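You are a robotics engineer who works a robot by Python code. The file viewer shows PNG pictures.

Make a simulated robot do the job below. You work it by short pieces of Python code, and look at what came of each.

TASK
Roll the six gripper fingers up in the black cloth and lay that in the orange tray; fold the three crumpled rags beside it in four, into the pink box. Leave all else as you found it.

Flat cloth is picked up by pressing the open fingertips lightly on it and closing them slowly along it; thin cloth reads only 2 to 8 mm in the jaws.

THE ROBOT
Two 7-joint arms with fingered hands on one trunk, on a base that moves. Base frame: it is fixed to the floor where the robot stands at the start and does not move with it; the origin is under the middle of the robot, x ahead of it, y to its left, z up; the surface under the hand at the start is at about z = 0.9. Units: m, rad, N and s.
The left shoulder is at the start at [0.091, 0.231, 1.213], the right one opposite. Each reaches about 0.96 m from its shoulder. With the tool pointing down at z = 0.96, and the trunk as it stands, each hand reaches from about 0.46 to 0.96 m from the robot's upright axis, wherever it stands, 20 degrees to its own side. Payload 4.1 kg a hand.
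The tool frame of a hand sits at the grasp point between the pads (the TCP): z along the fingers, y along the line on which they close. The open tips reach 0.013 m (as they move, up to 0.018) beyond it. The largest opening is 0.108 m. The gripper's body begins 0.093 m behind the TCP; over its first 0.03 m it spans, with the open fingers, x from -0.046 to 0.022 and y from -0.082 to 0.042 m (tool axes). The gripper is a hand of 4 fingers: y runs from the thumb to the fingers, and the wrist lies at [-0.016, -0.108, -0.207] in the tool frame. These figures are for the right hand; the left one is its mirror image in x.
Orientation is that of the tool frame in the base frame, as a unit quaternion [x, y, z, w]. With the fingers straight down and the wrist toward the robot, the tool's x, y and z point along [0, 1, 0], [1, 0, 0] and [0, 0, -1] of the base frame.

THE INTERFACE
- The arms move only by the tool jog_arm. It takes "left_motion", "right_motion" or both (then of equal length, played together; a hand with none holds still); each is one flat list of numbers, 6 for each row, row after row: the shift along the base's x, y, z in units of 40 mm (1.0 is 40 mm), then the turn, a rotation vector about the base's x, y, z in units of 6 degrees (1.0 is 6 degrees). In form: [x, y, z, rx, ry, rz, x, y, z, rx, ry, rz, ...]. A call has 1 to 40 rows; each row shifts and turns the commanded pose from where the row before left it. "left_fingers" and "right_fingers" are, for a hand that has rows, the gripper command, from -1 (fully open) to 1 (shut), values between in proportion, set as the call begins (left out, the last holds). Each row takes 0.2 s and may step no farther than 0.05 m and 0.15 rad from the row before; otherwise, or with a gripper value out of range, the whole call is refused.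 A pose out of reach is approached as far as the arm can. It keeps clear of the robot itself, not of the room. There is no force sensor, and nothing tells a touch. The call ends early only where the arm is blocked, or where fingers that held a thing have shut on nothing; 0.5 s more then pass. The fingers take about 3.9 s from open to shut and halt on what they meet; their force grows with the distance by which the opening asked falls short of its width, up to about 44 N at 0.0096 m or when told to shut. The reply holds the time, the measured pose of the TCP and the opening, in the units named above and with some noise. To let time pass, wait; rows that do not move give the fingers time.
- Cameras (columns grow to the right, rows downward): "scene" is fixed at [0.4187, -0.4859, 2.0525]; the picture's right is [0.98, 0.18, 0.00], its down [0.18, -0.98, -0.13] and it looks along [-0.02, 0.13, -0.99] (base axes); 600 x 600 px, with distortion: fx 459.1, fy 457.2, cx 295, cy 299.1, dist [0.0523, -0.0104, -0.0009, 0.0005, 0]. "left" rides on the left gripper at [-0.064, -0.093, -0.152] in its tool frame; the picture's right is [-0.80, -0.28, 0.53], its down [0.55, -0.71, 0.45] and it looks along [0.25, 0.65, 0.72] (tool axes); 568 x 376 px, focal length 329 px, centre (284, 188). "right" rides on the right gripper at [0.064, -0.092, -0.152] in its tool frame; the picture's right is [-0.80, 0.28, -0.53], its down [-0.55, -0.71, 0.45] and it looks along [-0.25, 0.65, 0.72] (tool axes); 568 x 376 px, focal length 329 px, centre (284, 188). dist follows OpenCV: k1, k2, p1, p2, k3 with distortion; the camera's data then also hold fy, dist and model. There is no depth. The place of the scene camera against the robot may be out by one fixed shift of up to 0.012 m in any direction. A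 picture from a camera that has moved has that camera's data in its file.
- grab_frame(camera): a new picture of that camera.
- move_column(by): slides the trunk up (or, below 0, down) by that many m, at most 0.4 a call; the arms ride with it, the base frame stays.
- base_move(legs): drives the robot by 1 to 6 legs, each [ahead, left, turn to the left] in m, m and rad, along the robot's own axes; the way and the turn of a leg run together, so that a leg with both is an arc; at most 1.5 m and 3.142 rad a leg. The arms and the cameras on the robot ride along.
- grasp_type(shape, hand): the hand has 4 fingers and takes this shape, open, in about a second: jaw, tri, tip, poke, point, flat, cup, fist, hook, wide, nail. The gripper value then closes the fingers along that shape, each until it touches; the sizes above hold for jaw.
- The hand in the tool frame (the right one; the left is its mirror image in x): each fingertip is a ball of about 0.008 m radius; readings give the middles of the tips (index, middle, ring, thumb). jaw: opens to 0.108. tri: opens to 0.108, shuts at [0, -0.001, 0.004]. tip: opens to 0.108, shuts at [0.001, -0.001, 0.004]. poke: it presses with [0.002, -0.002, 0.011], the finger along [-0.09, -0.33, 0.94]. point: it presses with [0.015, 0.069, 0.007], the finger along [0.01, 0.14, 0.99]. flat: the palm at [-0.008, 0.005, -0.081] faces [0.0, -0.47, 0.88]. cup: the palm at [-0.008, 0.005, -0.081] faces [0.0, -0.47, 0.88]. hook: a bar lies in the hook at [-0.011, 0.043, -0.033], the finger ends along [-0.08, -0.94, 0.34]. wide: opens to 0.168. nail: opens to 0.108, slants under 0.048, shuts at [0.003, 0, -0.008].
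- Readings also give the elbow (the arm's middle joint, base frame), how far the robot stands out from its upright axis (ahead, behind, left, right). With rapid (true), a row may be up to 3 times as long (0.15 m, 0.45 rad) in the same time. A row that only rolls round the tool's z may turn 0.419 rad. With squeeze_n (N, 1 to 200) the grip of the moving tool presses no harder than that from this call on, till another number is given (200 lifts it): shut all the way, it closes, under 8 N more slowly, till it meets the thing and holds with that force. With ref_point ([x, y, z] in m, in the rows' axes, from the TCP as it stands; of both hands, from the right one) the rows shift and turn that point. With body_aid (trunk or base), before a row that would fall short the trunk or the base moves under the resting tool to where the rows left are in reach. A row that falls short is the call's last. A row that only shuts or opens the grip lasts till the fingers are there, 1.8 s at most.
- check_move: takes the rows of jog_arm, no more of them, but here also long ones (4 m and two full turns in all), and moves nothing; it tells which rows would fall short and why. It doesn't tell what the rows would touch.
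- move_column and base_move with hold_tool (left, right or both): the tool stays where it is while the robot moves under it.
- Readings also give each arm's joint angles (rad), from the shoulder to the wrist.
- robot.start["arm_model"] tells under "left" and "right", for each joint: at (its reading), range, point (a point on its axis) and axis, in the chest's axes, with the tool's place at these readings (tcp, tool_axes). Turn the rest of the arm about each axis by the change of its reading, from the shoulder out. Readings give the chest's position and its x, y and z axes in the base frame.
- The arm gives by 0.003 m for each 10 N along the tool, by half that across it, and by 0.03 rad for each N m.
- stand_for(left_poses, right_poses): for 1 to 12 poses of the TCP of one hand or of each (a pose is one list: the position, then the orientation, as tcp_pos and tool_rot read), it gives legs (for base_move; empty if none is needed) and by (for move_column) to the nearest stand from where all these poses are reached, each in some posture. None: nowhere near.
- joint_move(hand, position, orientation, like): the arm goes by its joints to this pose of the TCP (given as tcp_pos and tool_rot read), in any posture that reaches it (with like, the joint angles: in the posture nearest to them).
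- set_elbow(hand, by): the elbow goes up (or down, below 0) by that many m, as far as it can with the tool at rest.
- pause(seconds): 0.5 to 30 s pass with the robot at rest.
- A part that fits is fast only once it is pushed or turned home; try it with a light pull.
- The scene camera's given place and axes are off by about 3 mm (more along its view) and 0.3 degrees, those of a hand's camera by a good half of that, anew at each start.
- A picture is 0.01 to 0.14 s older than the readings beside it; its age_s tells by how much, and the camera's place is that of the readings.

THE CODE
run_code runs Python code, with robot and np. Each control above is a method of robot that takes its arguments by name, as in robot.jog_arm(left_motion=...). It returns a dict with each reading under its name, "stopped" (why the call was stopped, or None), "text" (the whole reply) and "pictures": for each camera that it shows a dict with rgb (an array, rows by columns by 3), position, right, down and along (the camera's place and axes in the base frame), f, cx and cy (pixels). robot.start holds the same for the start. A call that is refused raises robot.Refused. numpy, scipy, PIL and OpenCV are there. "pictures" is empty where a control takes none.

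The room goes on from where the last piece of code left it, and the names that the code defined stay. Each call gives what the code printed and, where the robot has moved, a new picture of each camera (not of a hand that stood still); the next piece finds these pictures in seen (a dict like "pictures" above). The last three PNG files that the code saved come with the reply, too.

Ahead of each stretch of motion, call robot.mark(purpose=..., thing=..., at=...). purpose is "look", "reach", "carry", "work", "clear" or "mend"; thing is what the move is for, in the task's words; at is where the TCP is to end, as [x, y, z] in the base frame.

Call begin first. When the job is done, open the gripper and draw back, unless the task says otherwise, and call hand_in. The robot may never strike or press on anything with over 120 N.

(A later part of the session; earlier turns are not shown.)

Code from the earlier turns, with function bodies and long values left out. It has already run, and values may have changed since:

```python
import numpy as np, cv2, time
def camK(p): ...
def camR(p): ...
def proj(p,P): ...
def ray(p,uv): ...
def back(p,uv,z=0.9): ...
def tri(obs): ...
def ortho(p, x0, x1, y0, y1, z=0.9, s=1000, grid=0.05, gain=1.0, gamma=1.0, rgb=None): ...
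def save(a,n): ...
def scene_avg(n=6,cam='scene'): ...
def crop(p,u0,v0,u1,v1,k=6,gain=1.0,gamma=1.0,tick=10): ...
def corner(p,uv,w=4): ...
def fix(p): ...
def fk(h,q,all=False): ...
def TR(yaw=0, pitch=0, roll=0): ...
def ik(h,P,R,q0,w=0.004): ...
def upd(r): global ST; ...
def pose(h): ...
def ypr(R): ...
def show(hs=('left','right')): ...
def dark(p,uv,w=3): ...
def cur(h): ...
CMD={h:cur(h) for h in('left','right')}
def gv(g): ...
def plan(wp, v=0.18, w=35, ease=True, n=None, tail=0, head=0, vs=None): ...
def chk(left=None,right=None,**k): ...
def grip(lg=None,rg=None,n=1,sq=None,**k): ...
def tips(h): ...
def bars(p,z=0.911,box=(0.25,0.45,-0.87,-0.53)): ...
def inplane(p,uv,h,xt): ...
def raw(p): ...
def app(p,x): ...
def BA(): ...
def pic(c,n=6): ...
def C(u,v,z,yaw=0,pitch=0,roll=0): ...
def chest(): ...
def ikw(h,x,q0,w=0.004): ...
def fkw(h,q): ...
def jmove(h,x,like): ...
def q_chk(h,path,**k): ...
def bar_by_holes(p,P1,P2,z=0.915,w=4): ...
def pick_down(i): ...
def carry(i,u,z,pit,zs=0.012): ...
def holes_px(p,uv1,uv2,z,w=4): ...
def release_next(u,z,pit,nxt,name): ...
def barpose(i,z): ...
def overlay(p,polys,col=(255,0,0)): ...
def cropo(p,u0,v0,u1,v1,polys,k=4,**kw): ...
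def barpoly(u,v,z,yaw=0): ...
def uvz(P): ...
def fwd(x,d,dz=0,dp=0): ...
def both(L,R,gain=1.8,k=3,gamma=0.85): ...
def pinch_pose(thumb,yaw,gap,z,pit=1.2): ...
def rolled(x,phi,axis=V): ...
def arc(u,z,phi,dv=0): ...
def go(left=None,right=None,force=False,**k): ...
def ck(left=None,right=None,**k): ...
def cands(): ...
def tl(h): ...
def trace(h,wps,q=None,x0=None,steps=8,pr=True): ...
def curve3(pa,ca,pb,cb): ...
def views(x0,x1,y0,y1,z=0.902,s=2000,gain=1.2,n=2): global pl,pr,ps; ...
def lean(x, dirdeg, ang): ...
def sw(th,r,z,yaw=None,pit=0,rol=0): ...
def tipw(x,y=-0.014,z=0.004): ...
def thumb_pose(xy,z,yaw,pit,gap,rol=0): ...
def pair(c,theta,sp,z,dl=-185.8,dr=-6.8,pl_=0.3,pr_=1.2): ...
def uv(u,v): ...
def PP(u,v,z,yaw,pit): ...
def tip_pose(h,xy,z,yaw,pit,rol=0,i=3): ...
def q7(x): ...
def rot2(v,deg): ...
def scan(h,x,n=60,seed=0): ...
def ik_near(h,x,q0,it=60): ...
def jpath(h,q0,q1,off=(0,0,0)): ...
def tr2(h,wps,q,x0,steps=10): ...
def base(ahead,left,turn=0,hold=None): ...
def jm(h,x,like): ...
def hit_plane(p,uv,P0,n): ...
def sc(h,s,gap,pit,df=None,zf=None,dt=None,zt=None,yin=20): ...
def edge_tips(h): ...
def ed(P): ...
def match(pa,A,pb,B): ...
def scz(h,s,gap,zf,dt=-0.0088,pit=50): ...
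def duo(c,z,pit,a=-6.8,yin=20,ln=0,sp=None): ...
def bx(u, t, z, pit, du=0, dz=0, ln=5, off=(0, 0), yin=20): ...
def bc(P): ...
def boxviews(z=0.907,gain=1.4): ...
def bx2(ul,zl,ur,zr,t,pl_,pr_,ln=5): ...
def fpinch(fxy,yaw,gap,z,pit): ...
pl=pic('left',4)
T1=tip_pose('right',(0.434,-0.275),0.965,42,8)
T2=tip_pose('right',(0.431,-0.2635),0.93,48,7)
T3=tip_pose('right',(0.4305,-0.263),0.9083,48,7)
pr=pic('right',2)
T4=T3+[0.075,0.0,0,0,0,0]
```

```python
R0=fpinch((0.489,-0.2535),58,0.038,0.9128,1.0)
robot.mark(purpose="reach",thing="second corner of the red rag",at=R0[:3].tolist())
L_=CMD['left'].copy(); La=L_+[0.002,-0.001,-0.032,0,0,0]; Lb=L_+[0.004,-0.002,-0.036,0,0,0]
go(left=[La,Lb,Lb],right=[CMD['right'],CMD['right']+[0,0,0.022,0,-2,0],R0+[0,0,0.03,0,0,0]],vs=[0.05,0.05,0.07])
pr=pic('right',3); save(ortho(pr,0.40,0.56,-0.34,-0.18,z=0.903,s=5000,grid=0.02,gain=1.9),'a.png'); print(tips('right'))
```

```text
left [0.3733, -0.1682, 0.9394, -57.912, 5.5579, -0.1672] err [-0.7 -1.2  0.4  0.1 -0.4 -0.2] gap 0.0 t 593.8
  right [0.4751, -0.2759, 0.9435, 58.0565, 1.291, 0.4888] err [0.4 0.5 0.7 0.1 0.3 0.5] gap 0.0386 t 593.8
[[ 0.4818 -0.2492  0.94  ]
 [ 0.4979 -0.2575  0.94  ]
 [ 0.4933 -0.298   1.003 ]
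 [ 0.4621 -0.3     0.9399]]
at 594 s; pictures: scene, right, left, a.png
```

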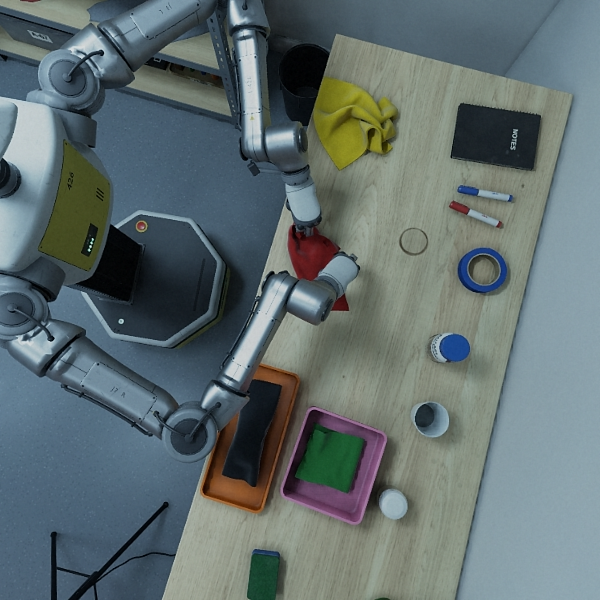

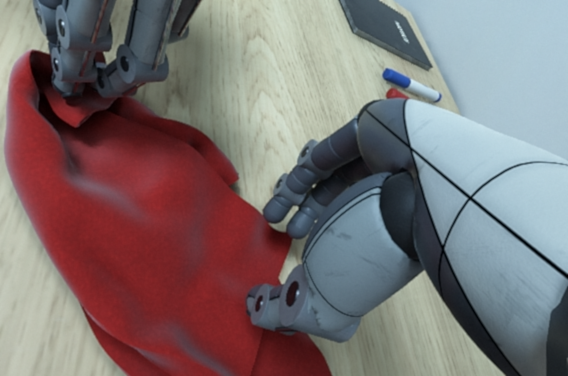

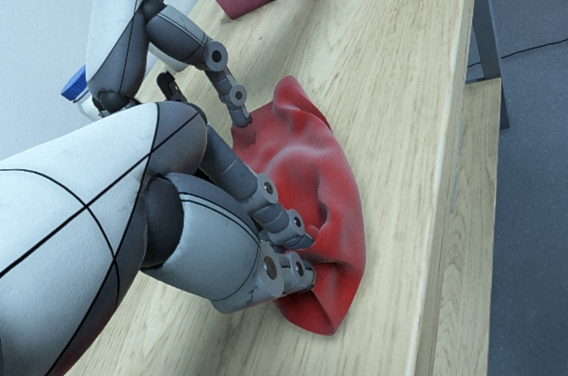

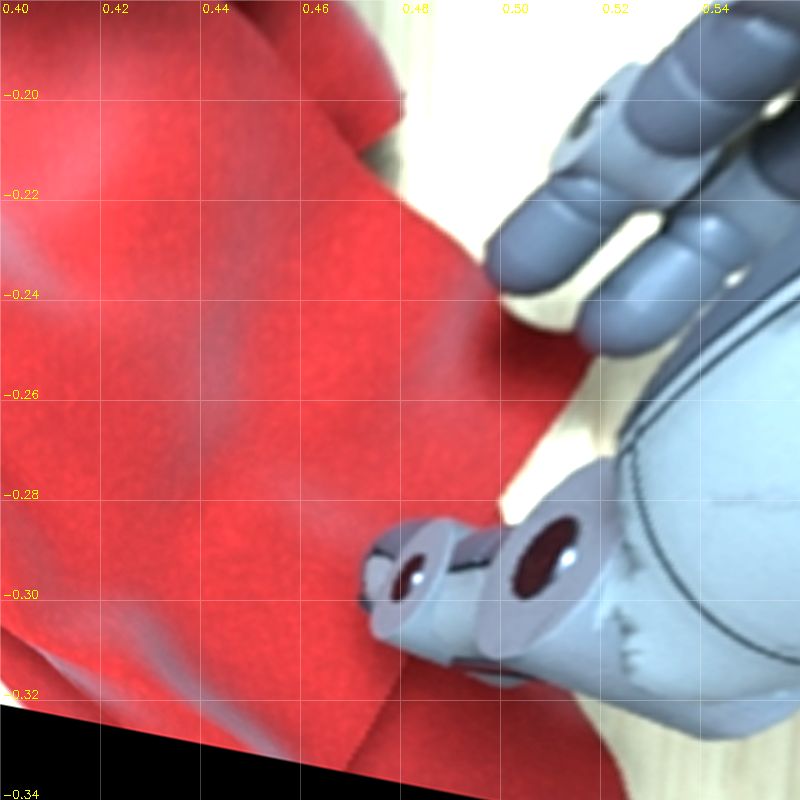

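```python
R0=fpinch((0.489,-0.2535),58,0.038,0.9126,0.3)
go(right=[R0],v=0.04); print(tips('right'))
R0c=fwd(R0,-0.012)
go(right=[R0c],rg=0,sq=15,n=7,ease=False,tail=2); print(tl('right'))
go(right=[R0c+[0,0,0.035,0,0,0]],v=0.05); print(tl('right'))
pr=pic('right',2); save(crop(pr,120,170,340,376,5,gain=1.9),'a.png')
```

```text
right [0.4751, -0.2761, 0.9146, 58.0594, 0.5667, 0.5199] err [0.4 0.3 2.  0.1 0.3 0.5] gap 0.0386 t 595.3
[[ 0.4817 -0.2493  0.9104]
 [ 0.4968 -0.259   0.9109]
 [ 0.4937 -0.2976  0.9742]
 [ 0.4621 -0.3003  0.9113]]
  right [0.4684, -0.2868, 0.9154, 58.0598, 0.5982, 0.4097] err [ 0.1 -0.2  2.8  0.1  0.3  0.4] gap 0.0 t 597.6
[[0.0104, 0.0042, 0.0047], [-0.0086, 0.0042, 0.0052], [-0.027, -0.0069, -0.0608], [0.0003, -0.0112, 0.0047]]
  right [0.4686, -0.2867, 0.9481, 58.06, 0.4565, 0.4884] err [ 0.3 -0.1  0.5  0.1  0.2  0.5] gap 0.0 t 599.1
[[0.0103, 0.0019, 0.0037], [-0.0092, 0.0024, 0.0031], [-0.0272, -0.0041, -0.0713], [0.0003, -0.0112, 0.0047]]
at 599 s; pictures: scene, right, a.png
```

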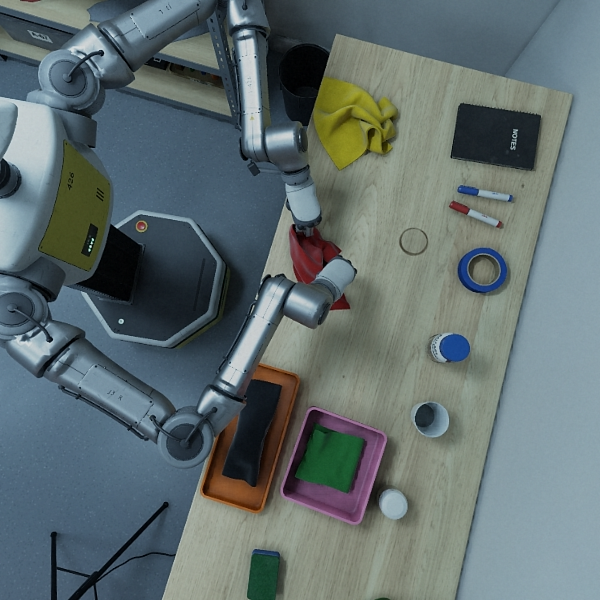

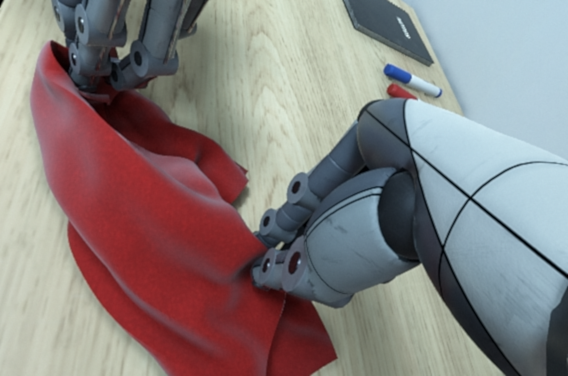

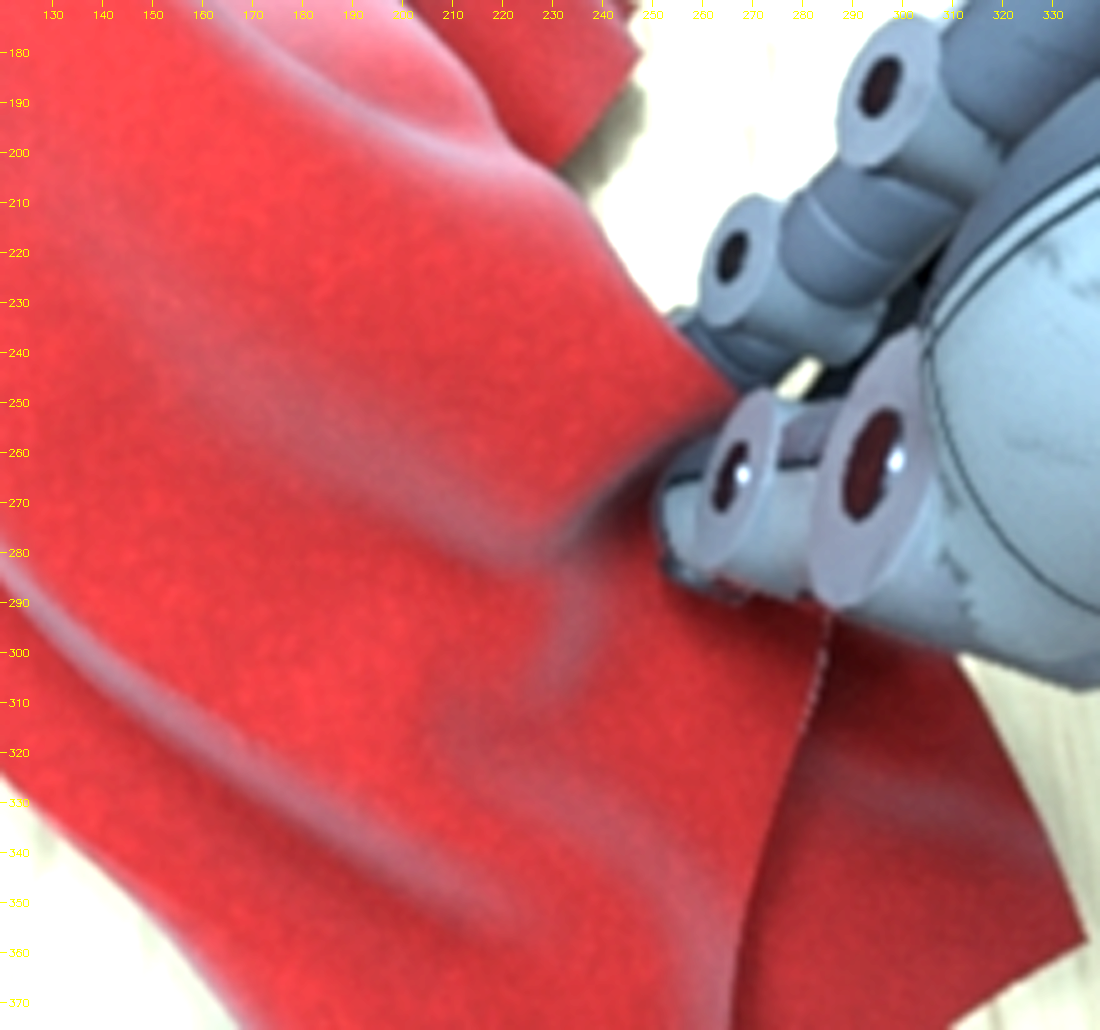

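```python
Lw=[np.array([0.44,-0.165,1.05,-35,6,0]),np.array([0.53,-0.175,1.19,-9,8,0])]
Rw=[np.array([0.48,-0.325,1.05,32,4,0]),np.array([0.51,-0.362,1.19,-3,8,0])]
print(ck(left=Lw,right=Rw,v=0.10,w=25))
robot.mark(purpose="carry",thing="red rag",at=Lw[-1][:3].tolist())
go(left=Lw,right=Rw,v=0.10,w=25); upd(robot.pause(seconds=0.6))
pl=pic('left',2); pr=pic('right',2); ps=pic('scene',2); save(crop(ps,310,190,410,330,7,gain=1.7),'a.png')
```

```text
(16, 'every row is in reach')
  left [0.5303, -0.1753, 1.1893, -9.0243, 7.7223, 0.0402] err [ 0.3 -0.3 -0.7 -0.  -0.3  0. ] gap 0.0 t 603.6
  right [0.5107, -0.3617, 1.1903, -2.8072, 8.3412, 0.6111] err [0.7 0.3 0.3 0.2 0.3 0.6] gap 0.0 t 603.6
at 604 s; pictures: scene, right, left, a.png
```

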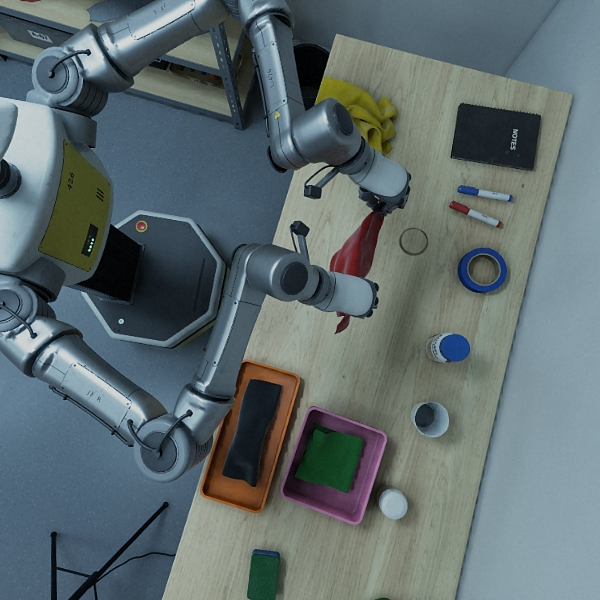

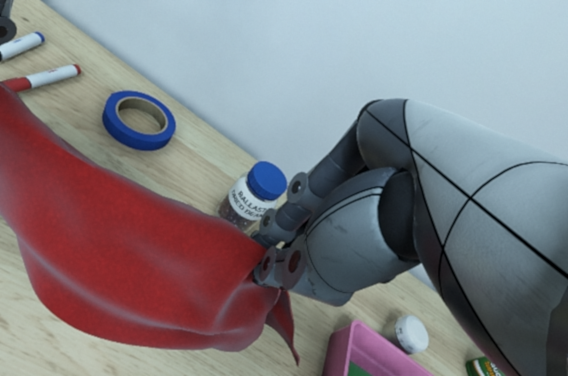

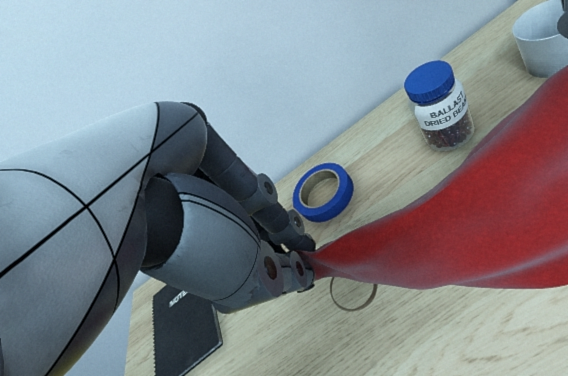

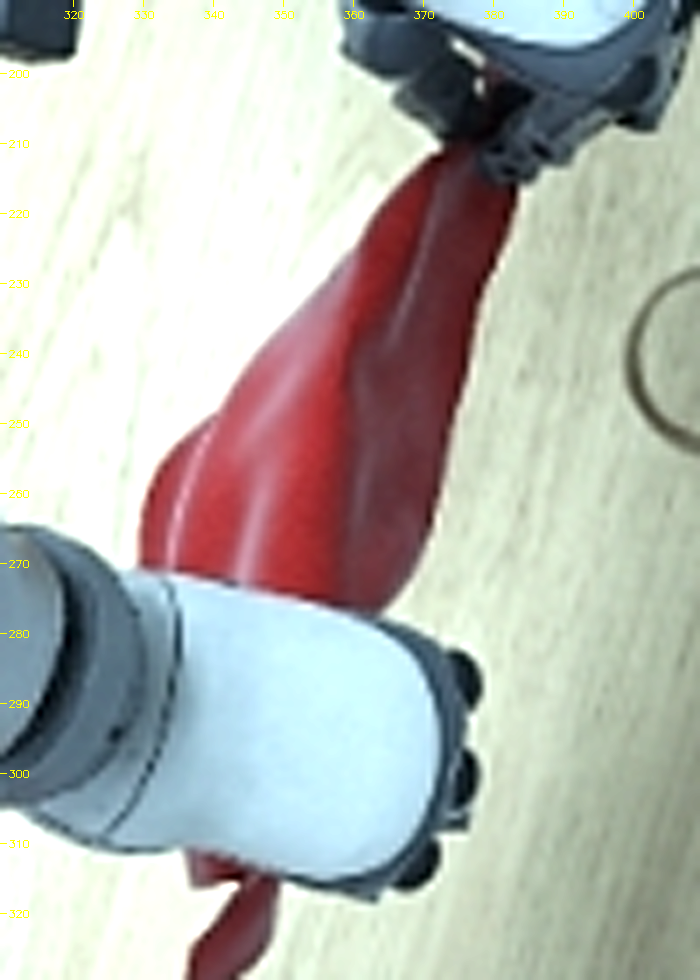

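```python
Lw=[np.array([0.53,-0.172,1.19,-9,42,0])]; Rw=[np.array([0.51,-0.365,1.19,-3,42,0])]
print(ck(left=Lw,right=Rw,w=22))
robot.mark(purpose="look",thing="hanging red rag",at=Lw[-1][:3].tolist())
go(left=Lw,right=Rw,w=22)
pl=pic('left',2); pr=pic('right',2); ps=pic('scene',2); save(crop(ps,310,190,410,350,6,gain=1.7),'a.png')
```

```text
(9, 'every row is in reach')
  left [0.5297, -0.1726, 1.1901, -9.2366, 41.7877, 0.314] err [-0.3 -0.6  0.1 -0.2 -0.2  0.3] gap 0.0 t 606.5
  right [0.5098, -0.3648, 1.1897, -2.6645, 42.0956, 0.1574] err [-0.2  0.2 -0.3  0.3  0.1  0.2] gap 0.0 t 606.5
at 607 s; pictures: scene, right, left, a.png
```

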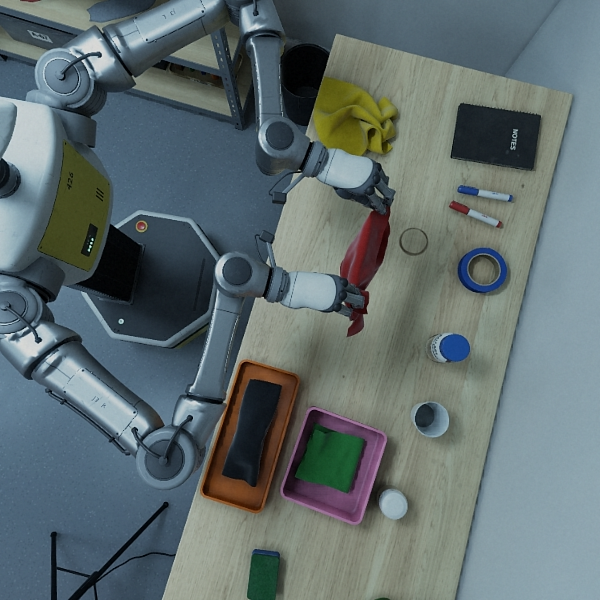

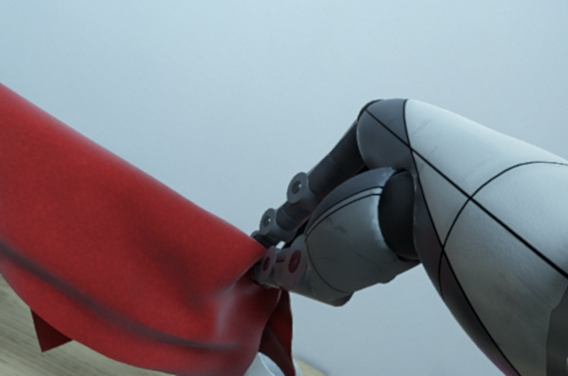

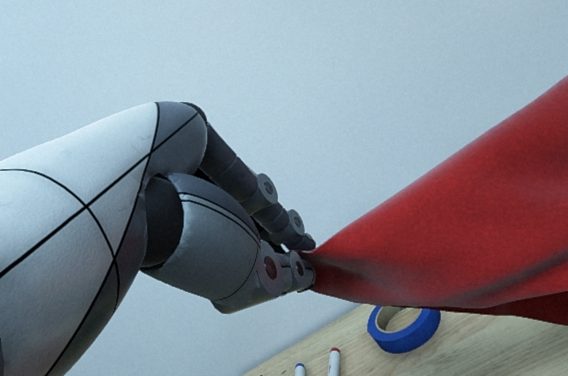

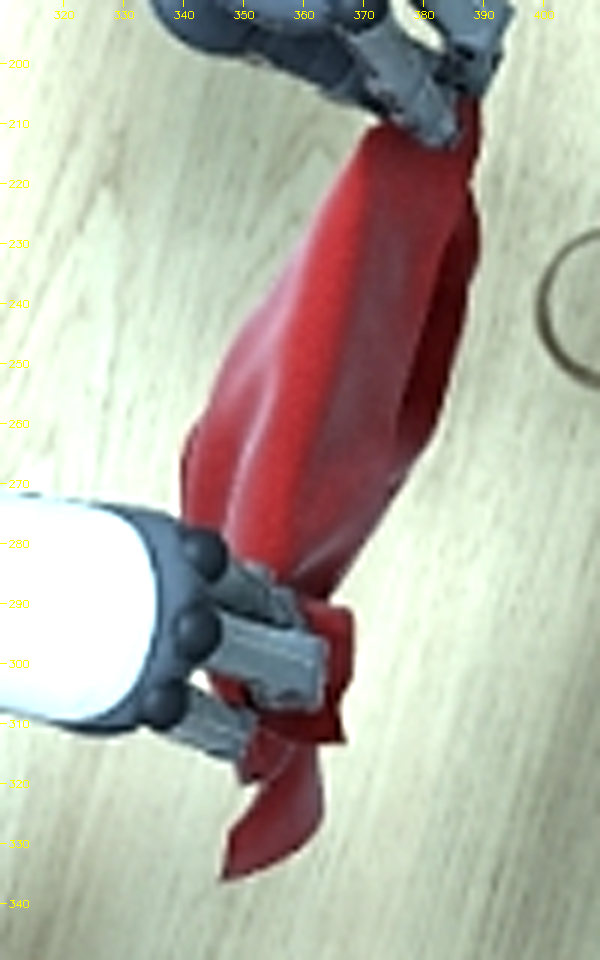

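```python
Lw=[np.array([0.46,-0.175,1.07,-9,14,0]),np.array([0.475,-0.178,1.01,-9,6,0]),np.array([0.535,-0.185,0.95,-9,2,0]),np.array([0.55,-0.187,0.935,-9,1,0])]
Rw=[np.array([0.44,-0.362,1.07,-3,14,0]),np.array([0.455,-0.364,1.01,-3,6,0]),np.array([0.515,-0.368,0.945,-3,2,0]),np.array([0.53,-0.369,0.922,-3,0,0])]
print(ck(left=Lw,right=Rw,v=0.09,w=22))
robot.mark(purpose="mend",thing="retake the red rag's second corner",at=Rw[-1][:3].tolist())
go(left=Lw,right=Rw,vs=[0.11,0.08,0.07,0.04],w=22)
views(0.36,0.64,-0.48,-0.14,z=0.905,s=2400,n=3,gain=1.7); save(crop(pr,0,100,350,376,3,gain=1.9),'c.png')
```

```text
(19, 'every row is in reach')
  left [0.5499, -0.1883, 0.935, -9.3307, 0.9085, -0.1698] err [-0.1 -1.3  0.  -0.3 -0.1 -0.2] gap 0.0 t 611.4
  right [0.5297, -0.3693, 0.9228, -2.7563, 0.3952, 0.4147] err [-0.3 -0.3  0.8  0.2  0.4  0.4] gap 0.0 t 611.4
at 611 s; pictures: scene, right, left, a.png, b.png, c.png
```

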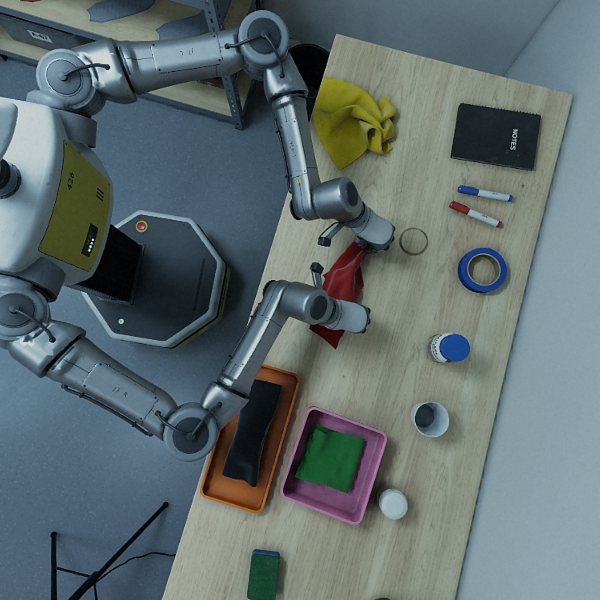

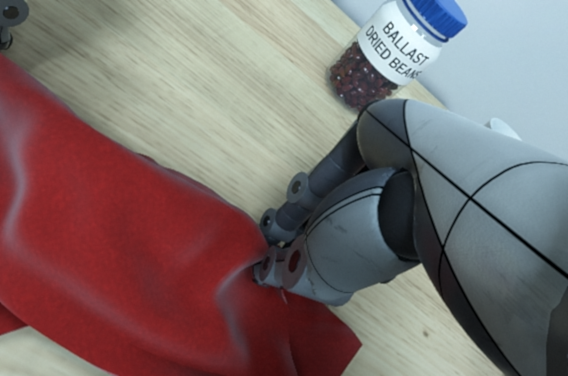

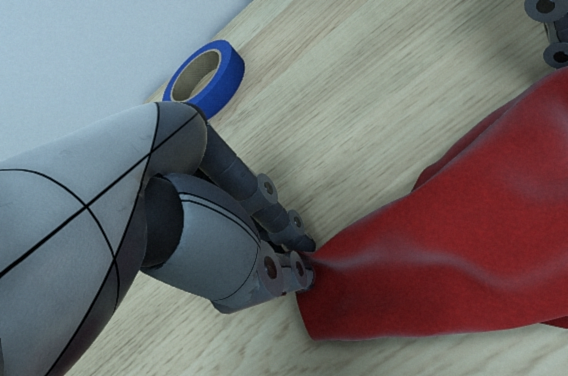

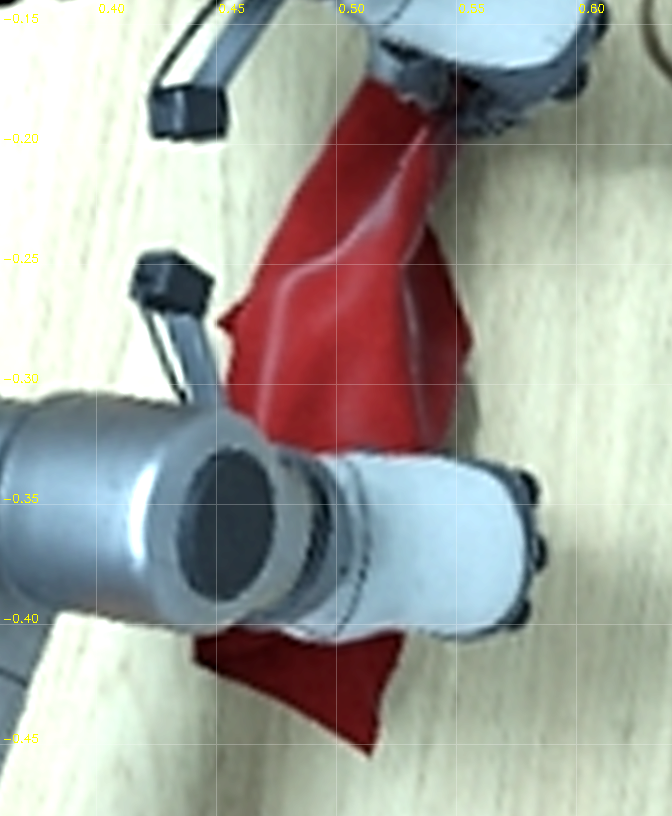

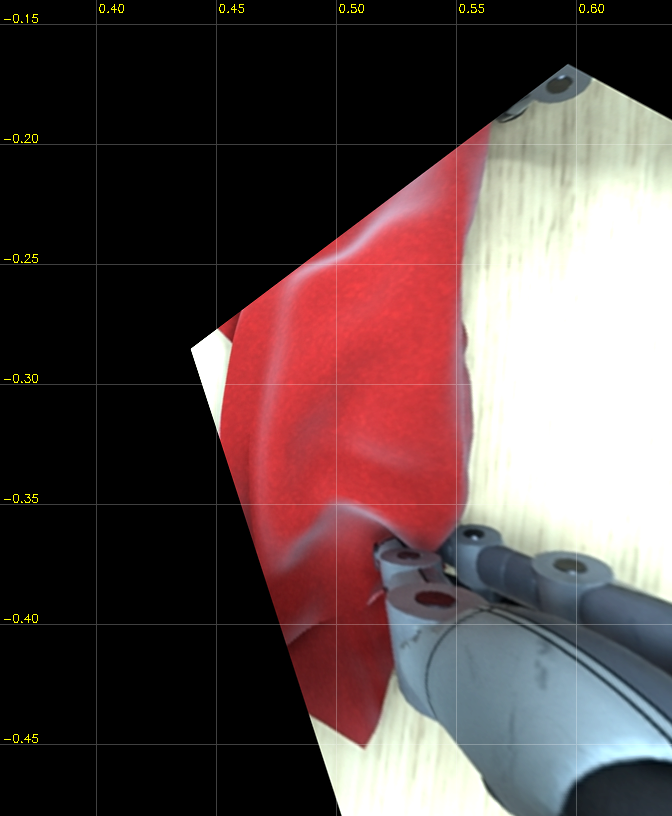

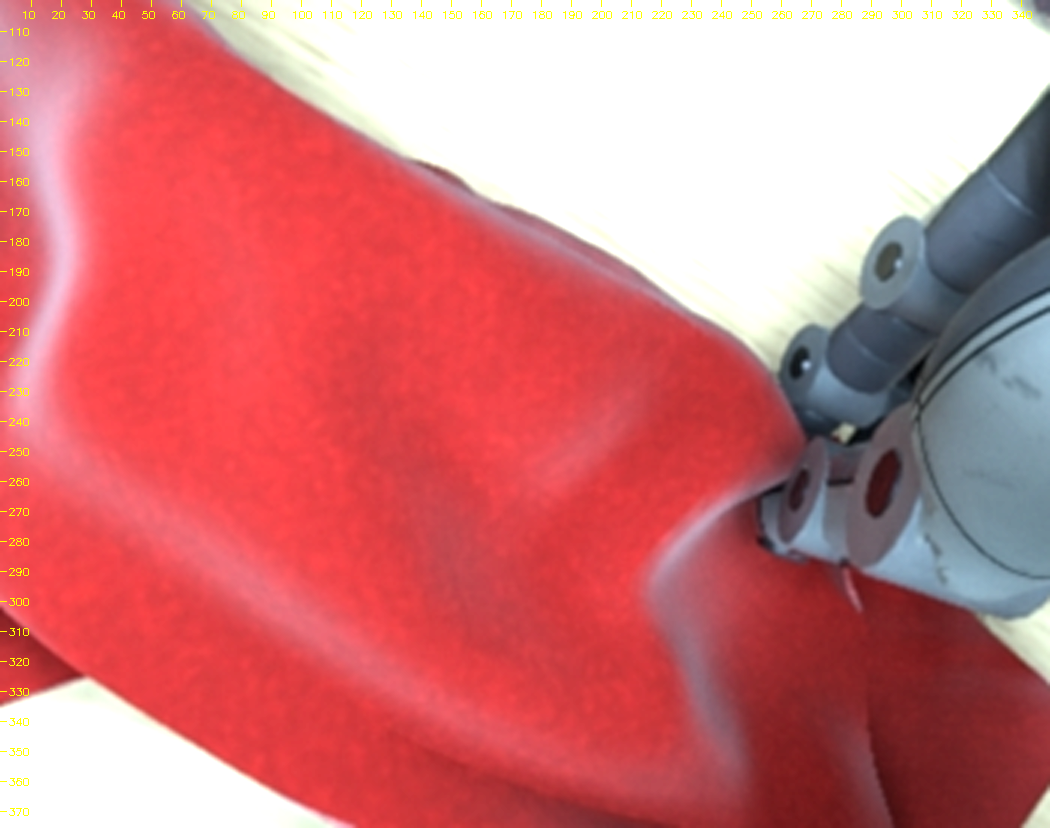

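```python
R_=CMD['right'].copy()
go(right=[R_+[0.004,0,-0.001,0,0,0]],left=[CMD['left']+[0,0,0.012,0,0,0]],rg=0.024,n=5,ease=False)
pr=pic('right',3); pl=pic('left',3); ps=pic('scene',3); save(crop(pr,100,150,350,376,4,gain=1.9),'a.png'); save(crop(pl,380,0,568,240,4,gain=1.8),'b.png'); save(ortho(ps,0.42,0.62,-0.47,-0.17,z=0.91,s=3000,grid=0.02,gain=1.9),'c.png'); print(tips('right'))
```

```text
left [0.5505, -0.1882, 0.947, -9.3307, 0.9085, -0.1698] err [ 0.5 -1.2 -0.  -0.3 -0.1 -0.2] gap 0.0 t 612.9
  right [0.5342, -0.3692, 0.9212, -2.7563, 0.3952, 0.4147] err [ 0.2 -0.2  0.2  0.2  0.4  0.4] gap 0.0248 t 612.9
[[ 0.5548 -0.3608  0.9172]
 [ 0.5532 -0.3792  0.9171]
 [ 0.5246 -0.3962  0.9803]
 [ 0.514  -0.3687  0.9176]]
at 613 s; pictures: scene, right, left, a.png, b.png, c.png
```

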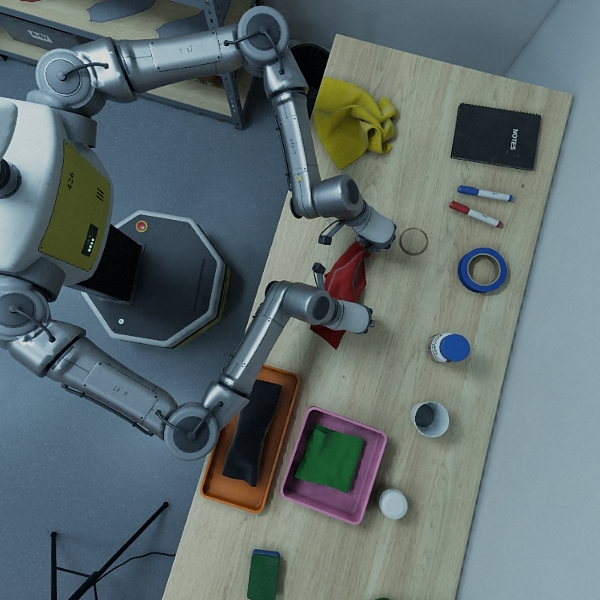

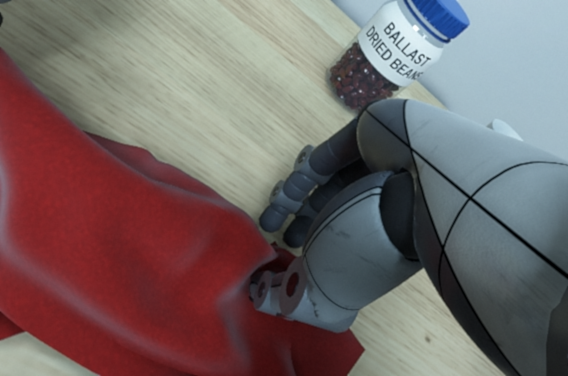

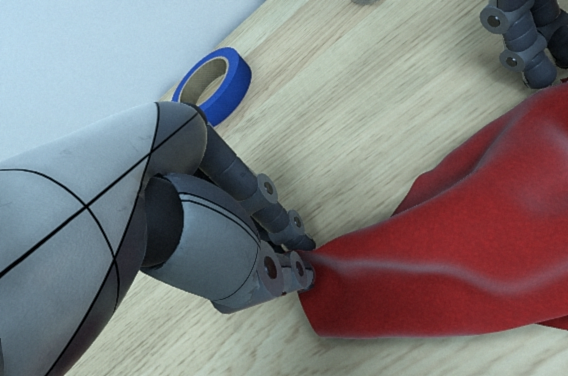

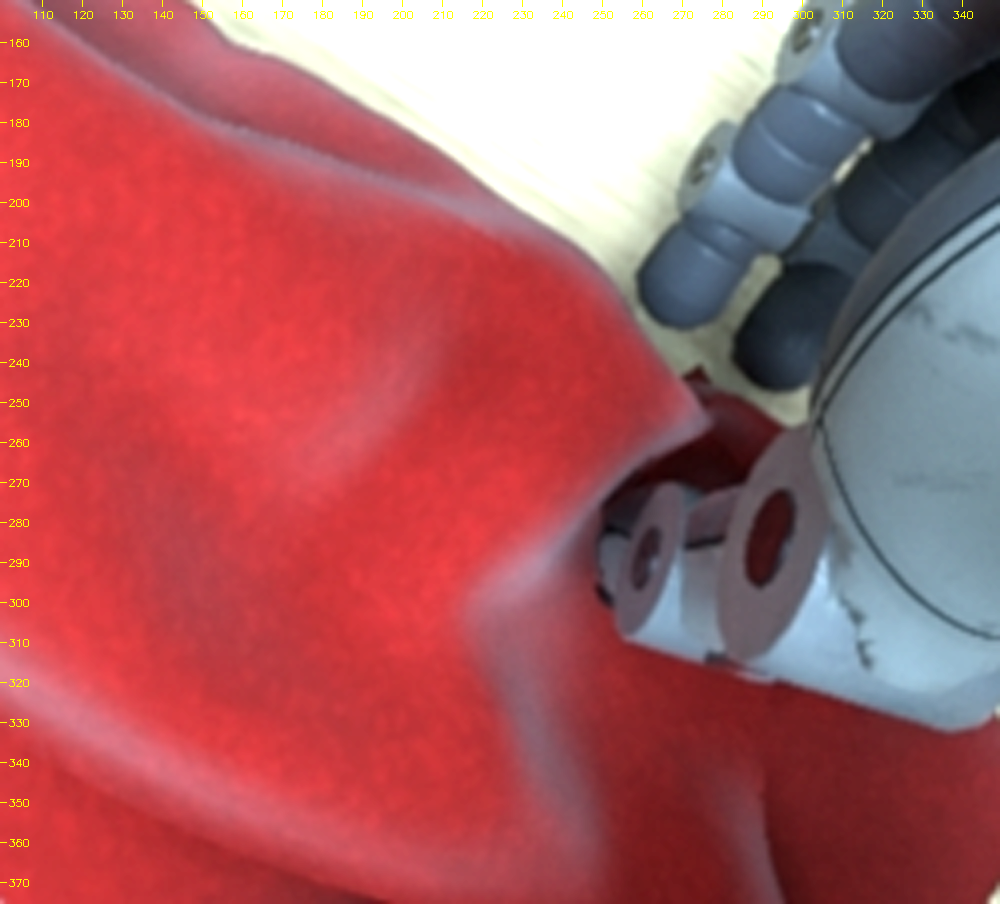

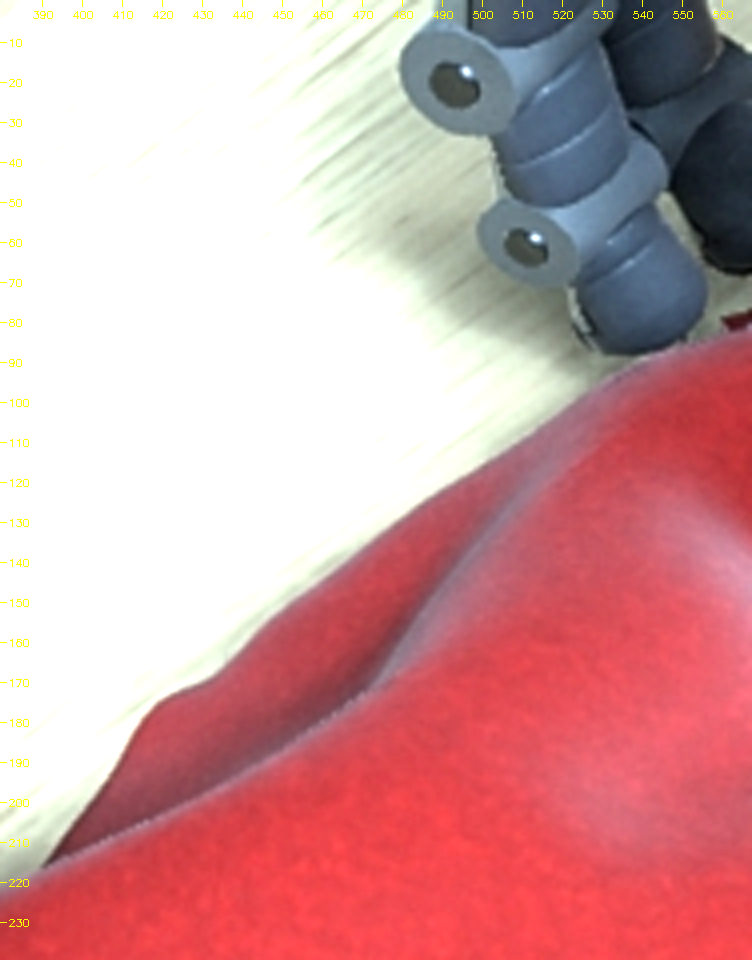

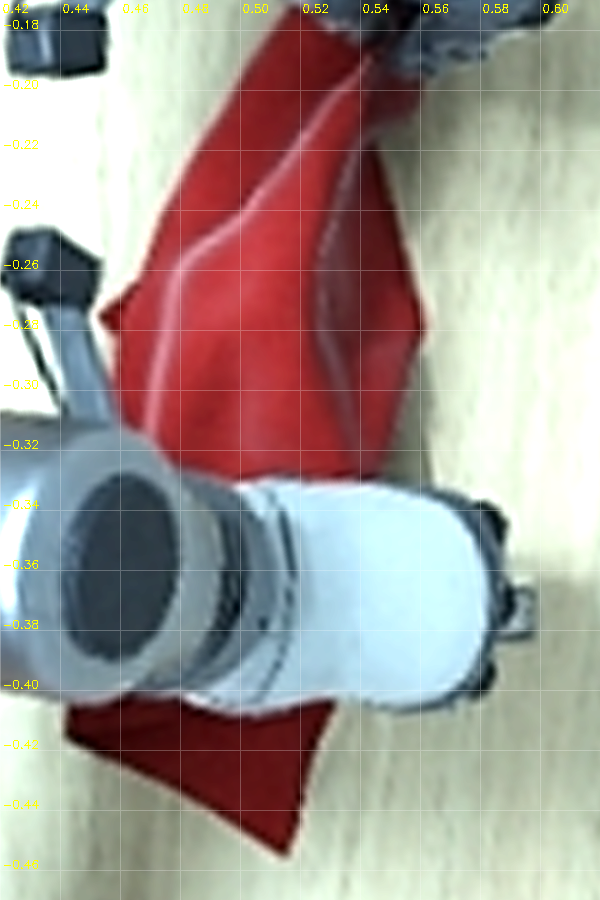

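```python
import inspect
show()
print(CMD)
views(0.38,0.66,-0.52,-0.12)
```

```text
left [0.5505, -0.1882, 0.947] [-9.3  0.9 -0.2] gap 0.0 q [1.398, 0.782, -1.456, 1.695, 0.885, -1.051, 1.258] elb [0.232, 0.118, 1.193]
right [0.5342, -0.3692, 0.9212] [-2.8  0.4  0.4] gap 0.0248 q [1.213, 0.731, -1.265, 1.744, 0.719, -1.333, 1.419] elb [0.237, -0.672, 1.127]
t 612.9 stopped None base [-0.2023, -0.278, 0.016] chest [-0.1953, -0.2828, 1.1858]
{'left': array([ 0.55 , -0.187,  0.947, -9.   ,  1.   ,  0.   ]), 'right': array([ 0.534, -0.369,  0.921, -3.   ,  0.   ,  0.   ])}
at 613 s; pictures: a.png, b.png, c.png
```

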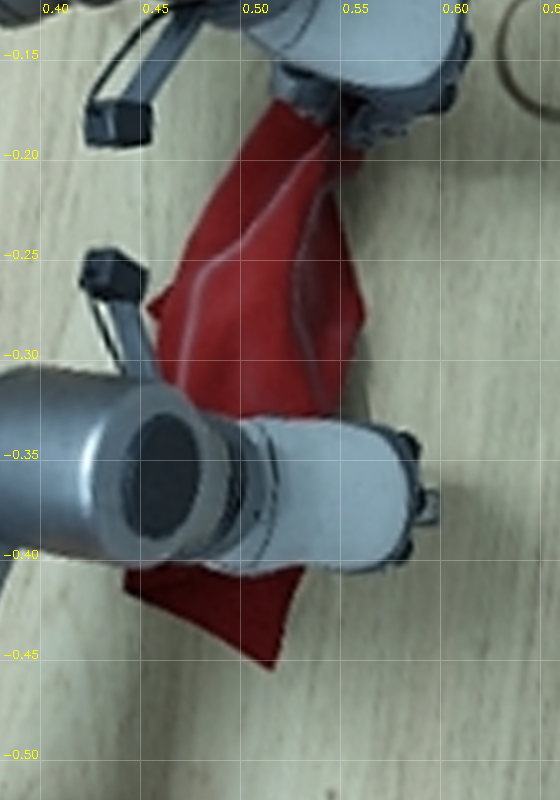

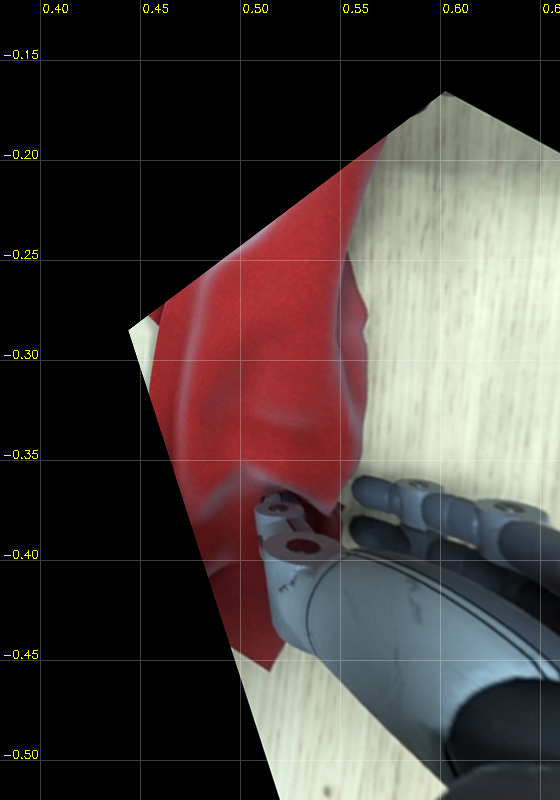

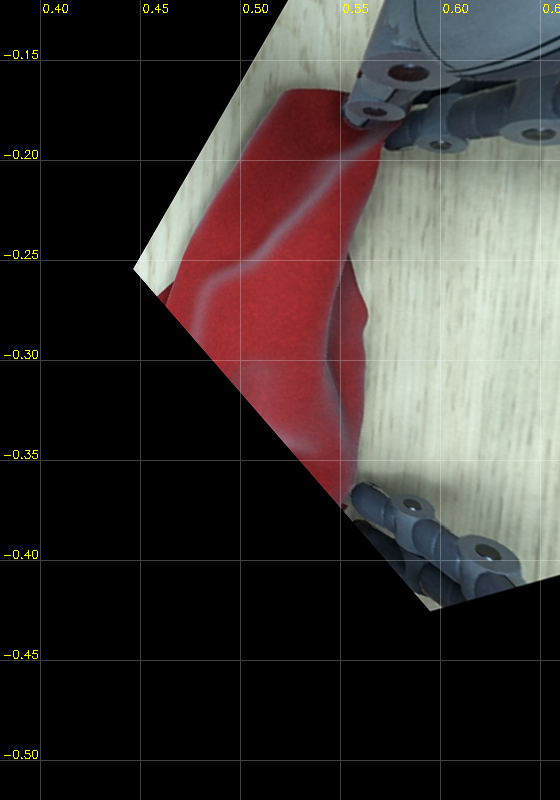

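```python
pr=pic('right');pl=pic('left');ps=pic('scene')
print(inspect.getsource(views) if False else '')
save(crop(pr,0,0,568,376,2,gain=1.3,tick=50),'a.png')
save(crop(pl,0,0,568,376,2,gain=1.3,tick=50),'b.png')
save(crop(ps,0,0,600,600,2,gain=1.1,tick=50),'c.png')
```

```text
at 613 s; pictures: a.png, b.png, c.png
```

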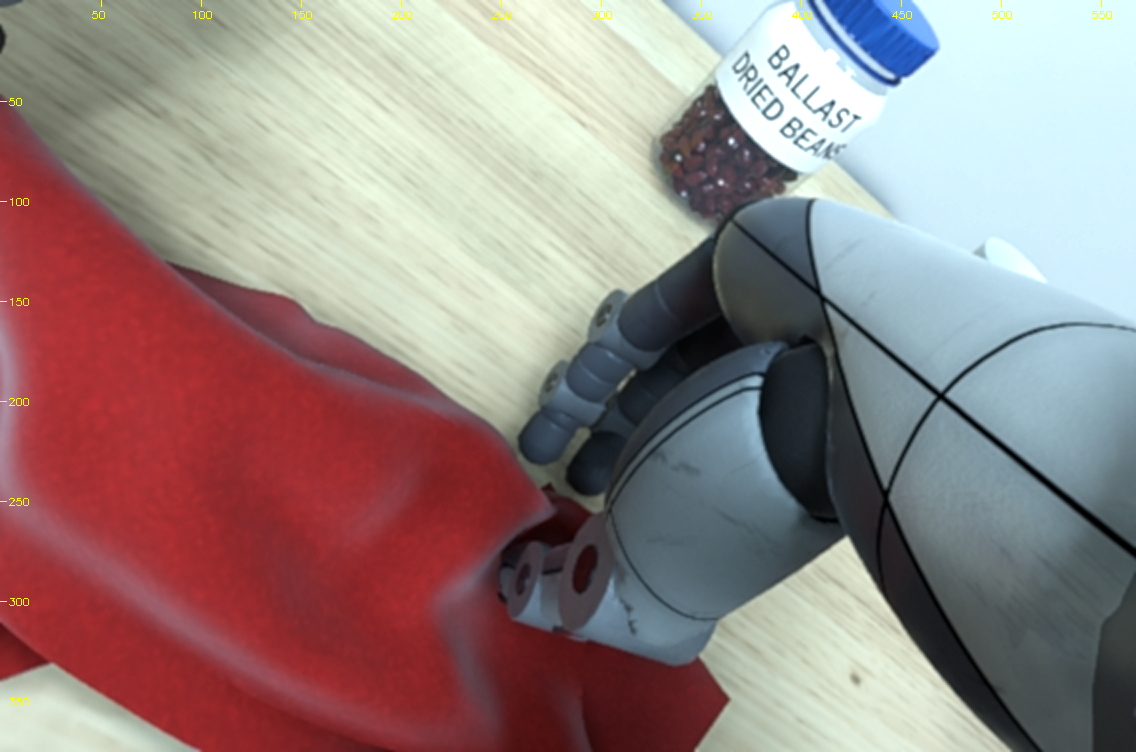

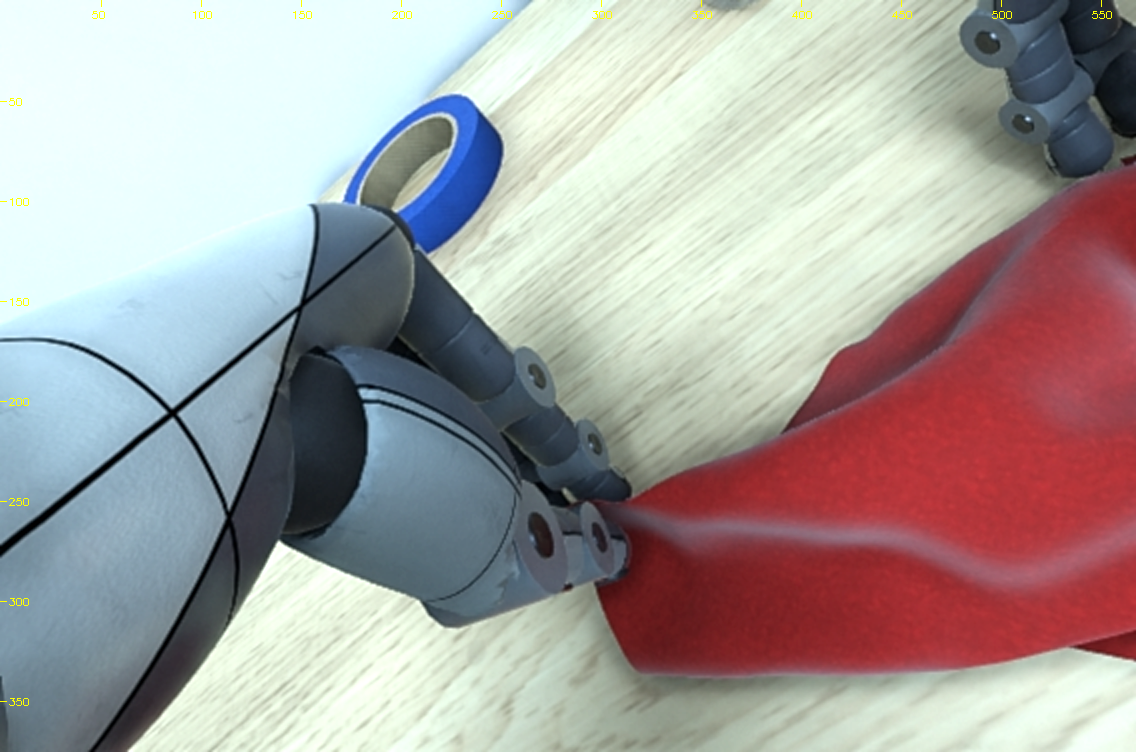

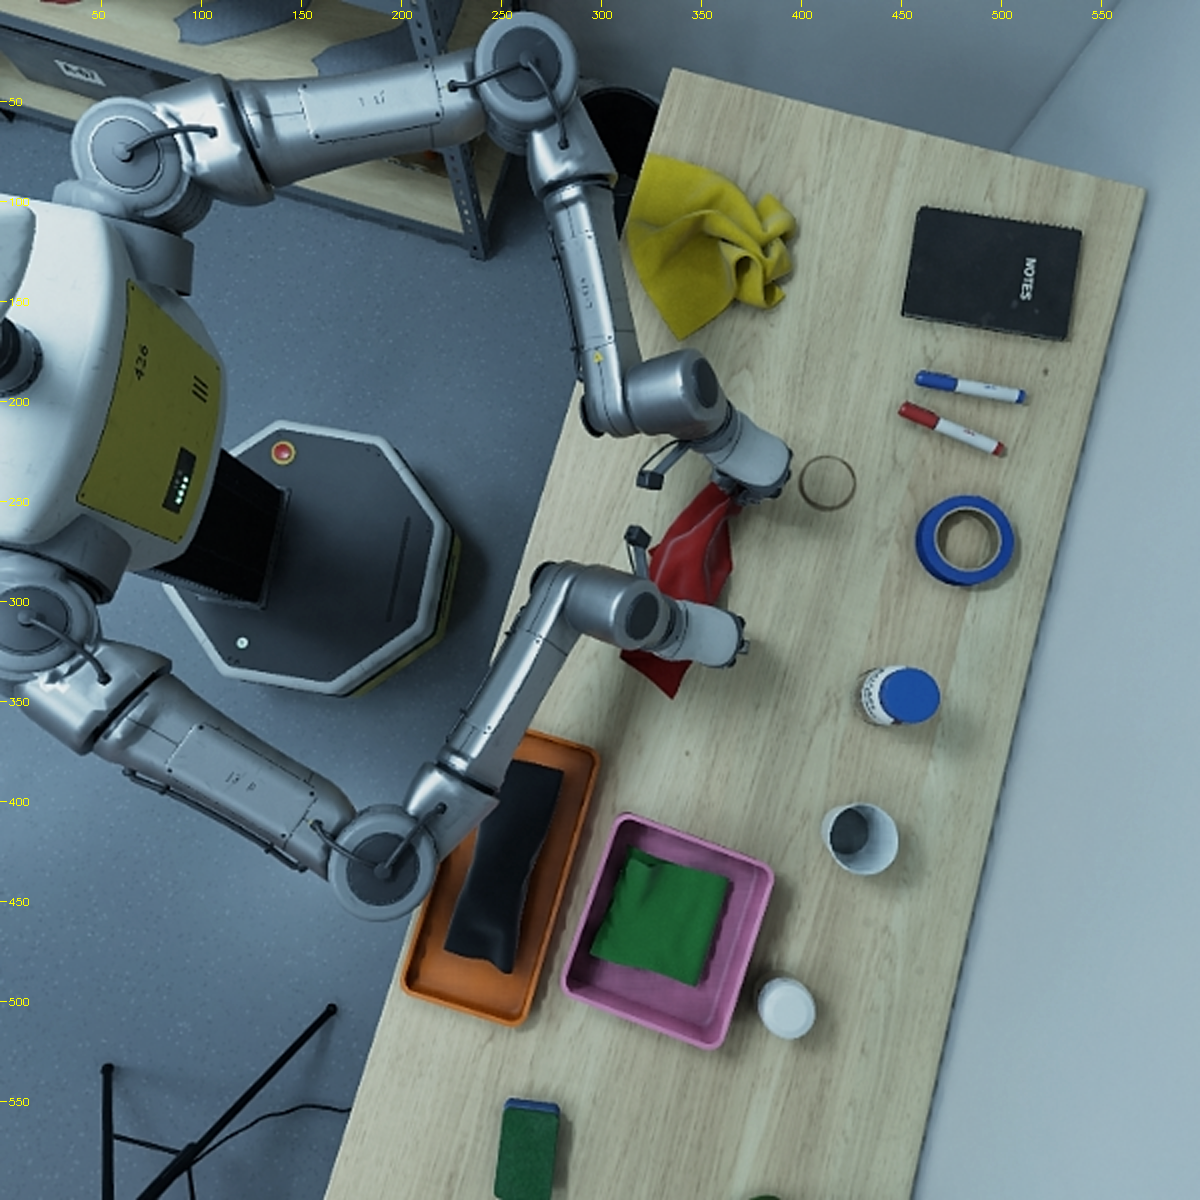

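```python
save(crop(pr,180,170,380,376,5,gain=1.7,tick=10),'a.png')
save(crop(pl,440,20,568,160,7,gain=1.5,tick=10),'b.png')
print(tips('right'))
```

```text
[[ 0.5548 -0.3608  0.9172]
 [ 0.5532 -0.3792  0.9171]
 [ 0.5246 -0.3962  0.9803]
 [ 0.514  -0.3687  0.9176]]
at 613 s; pictures: a.png, b.png
```

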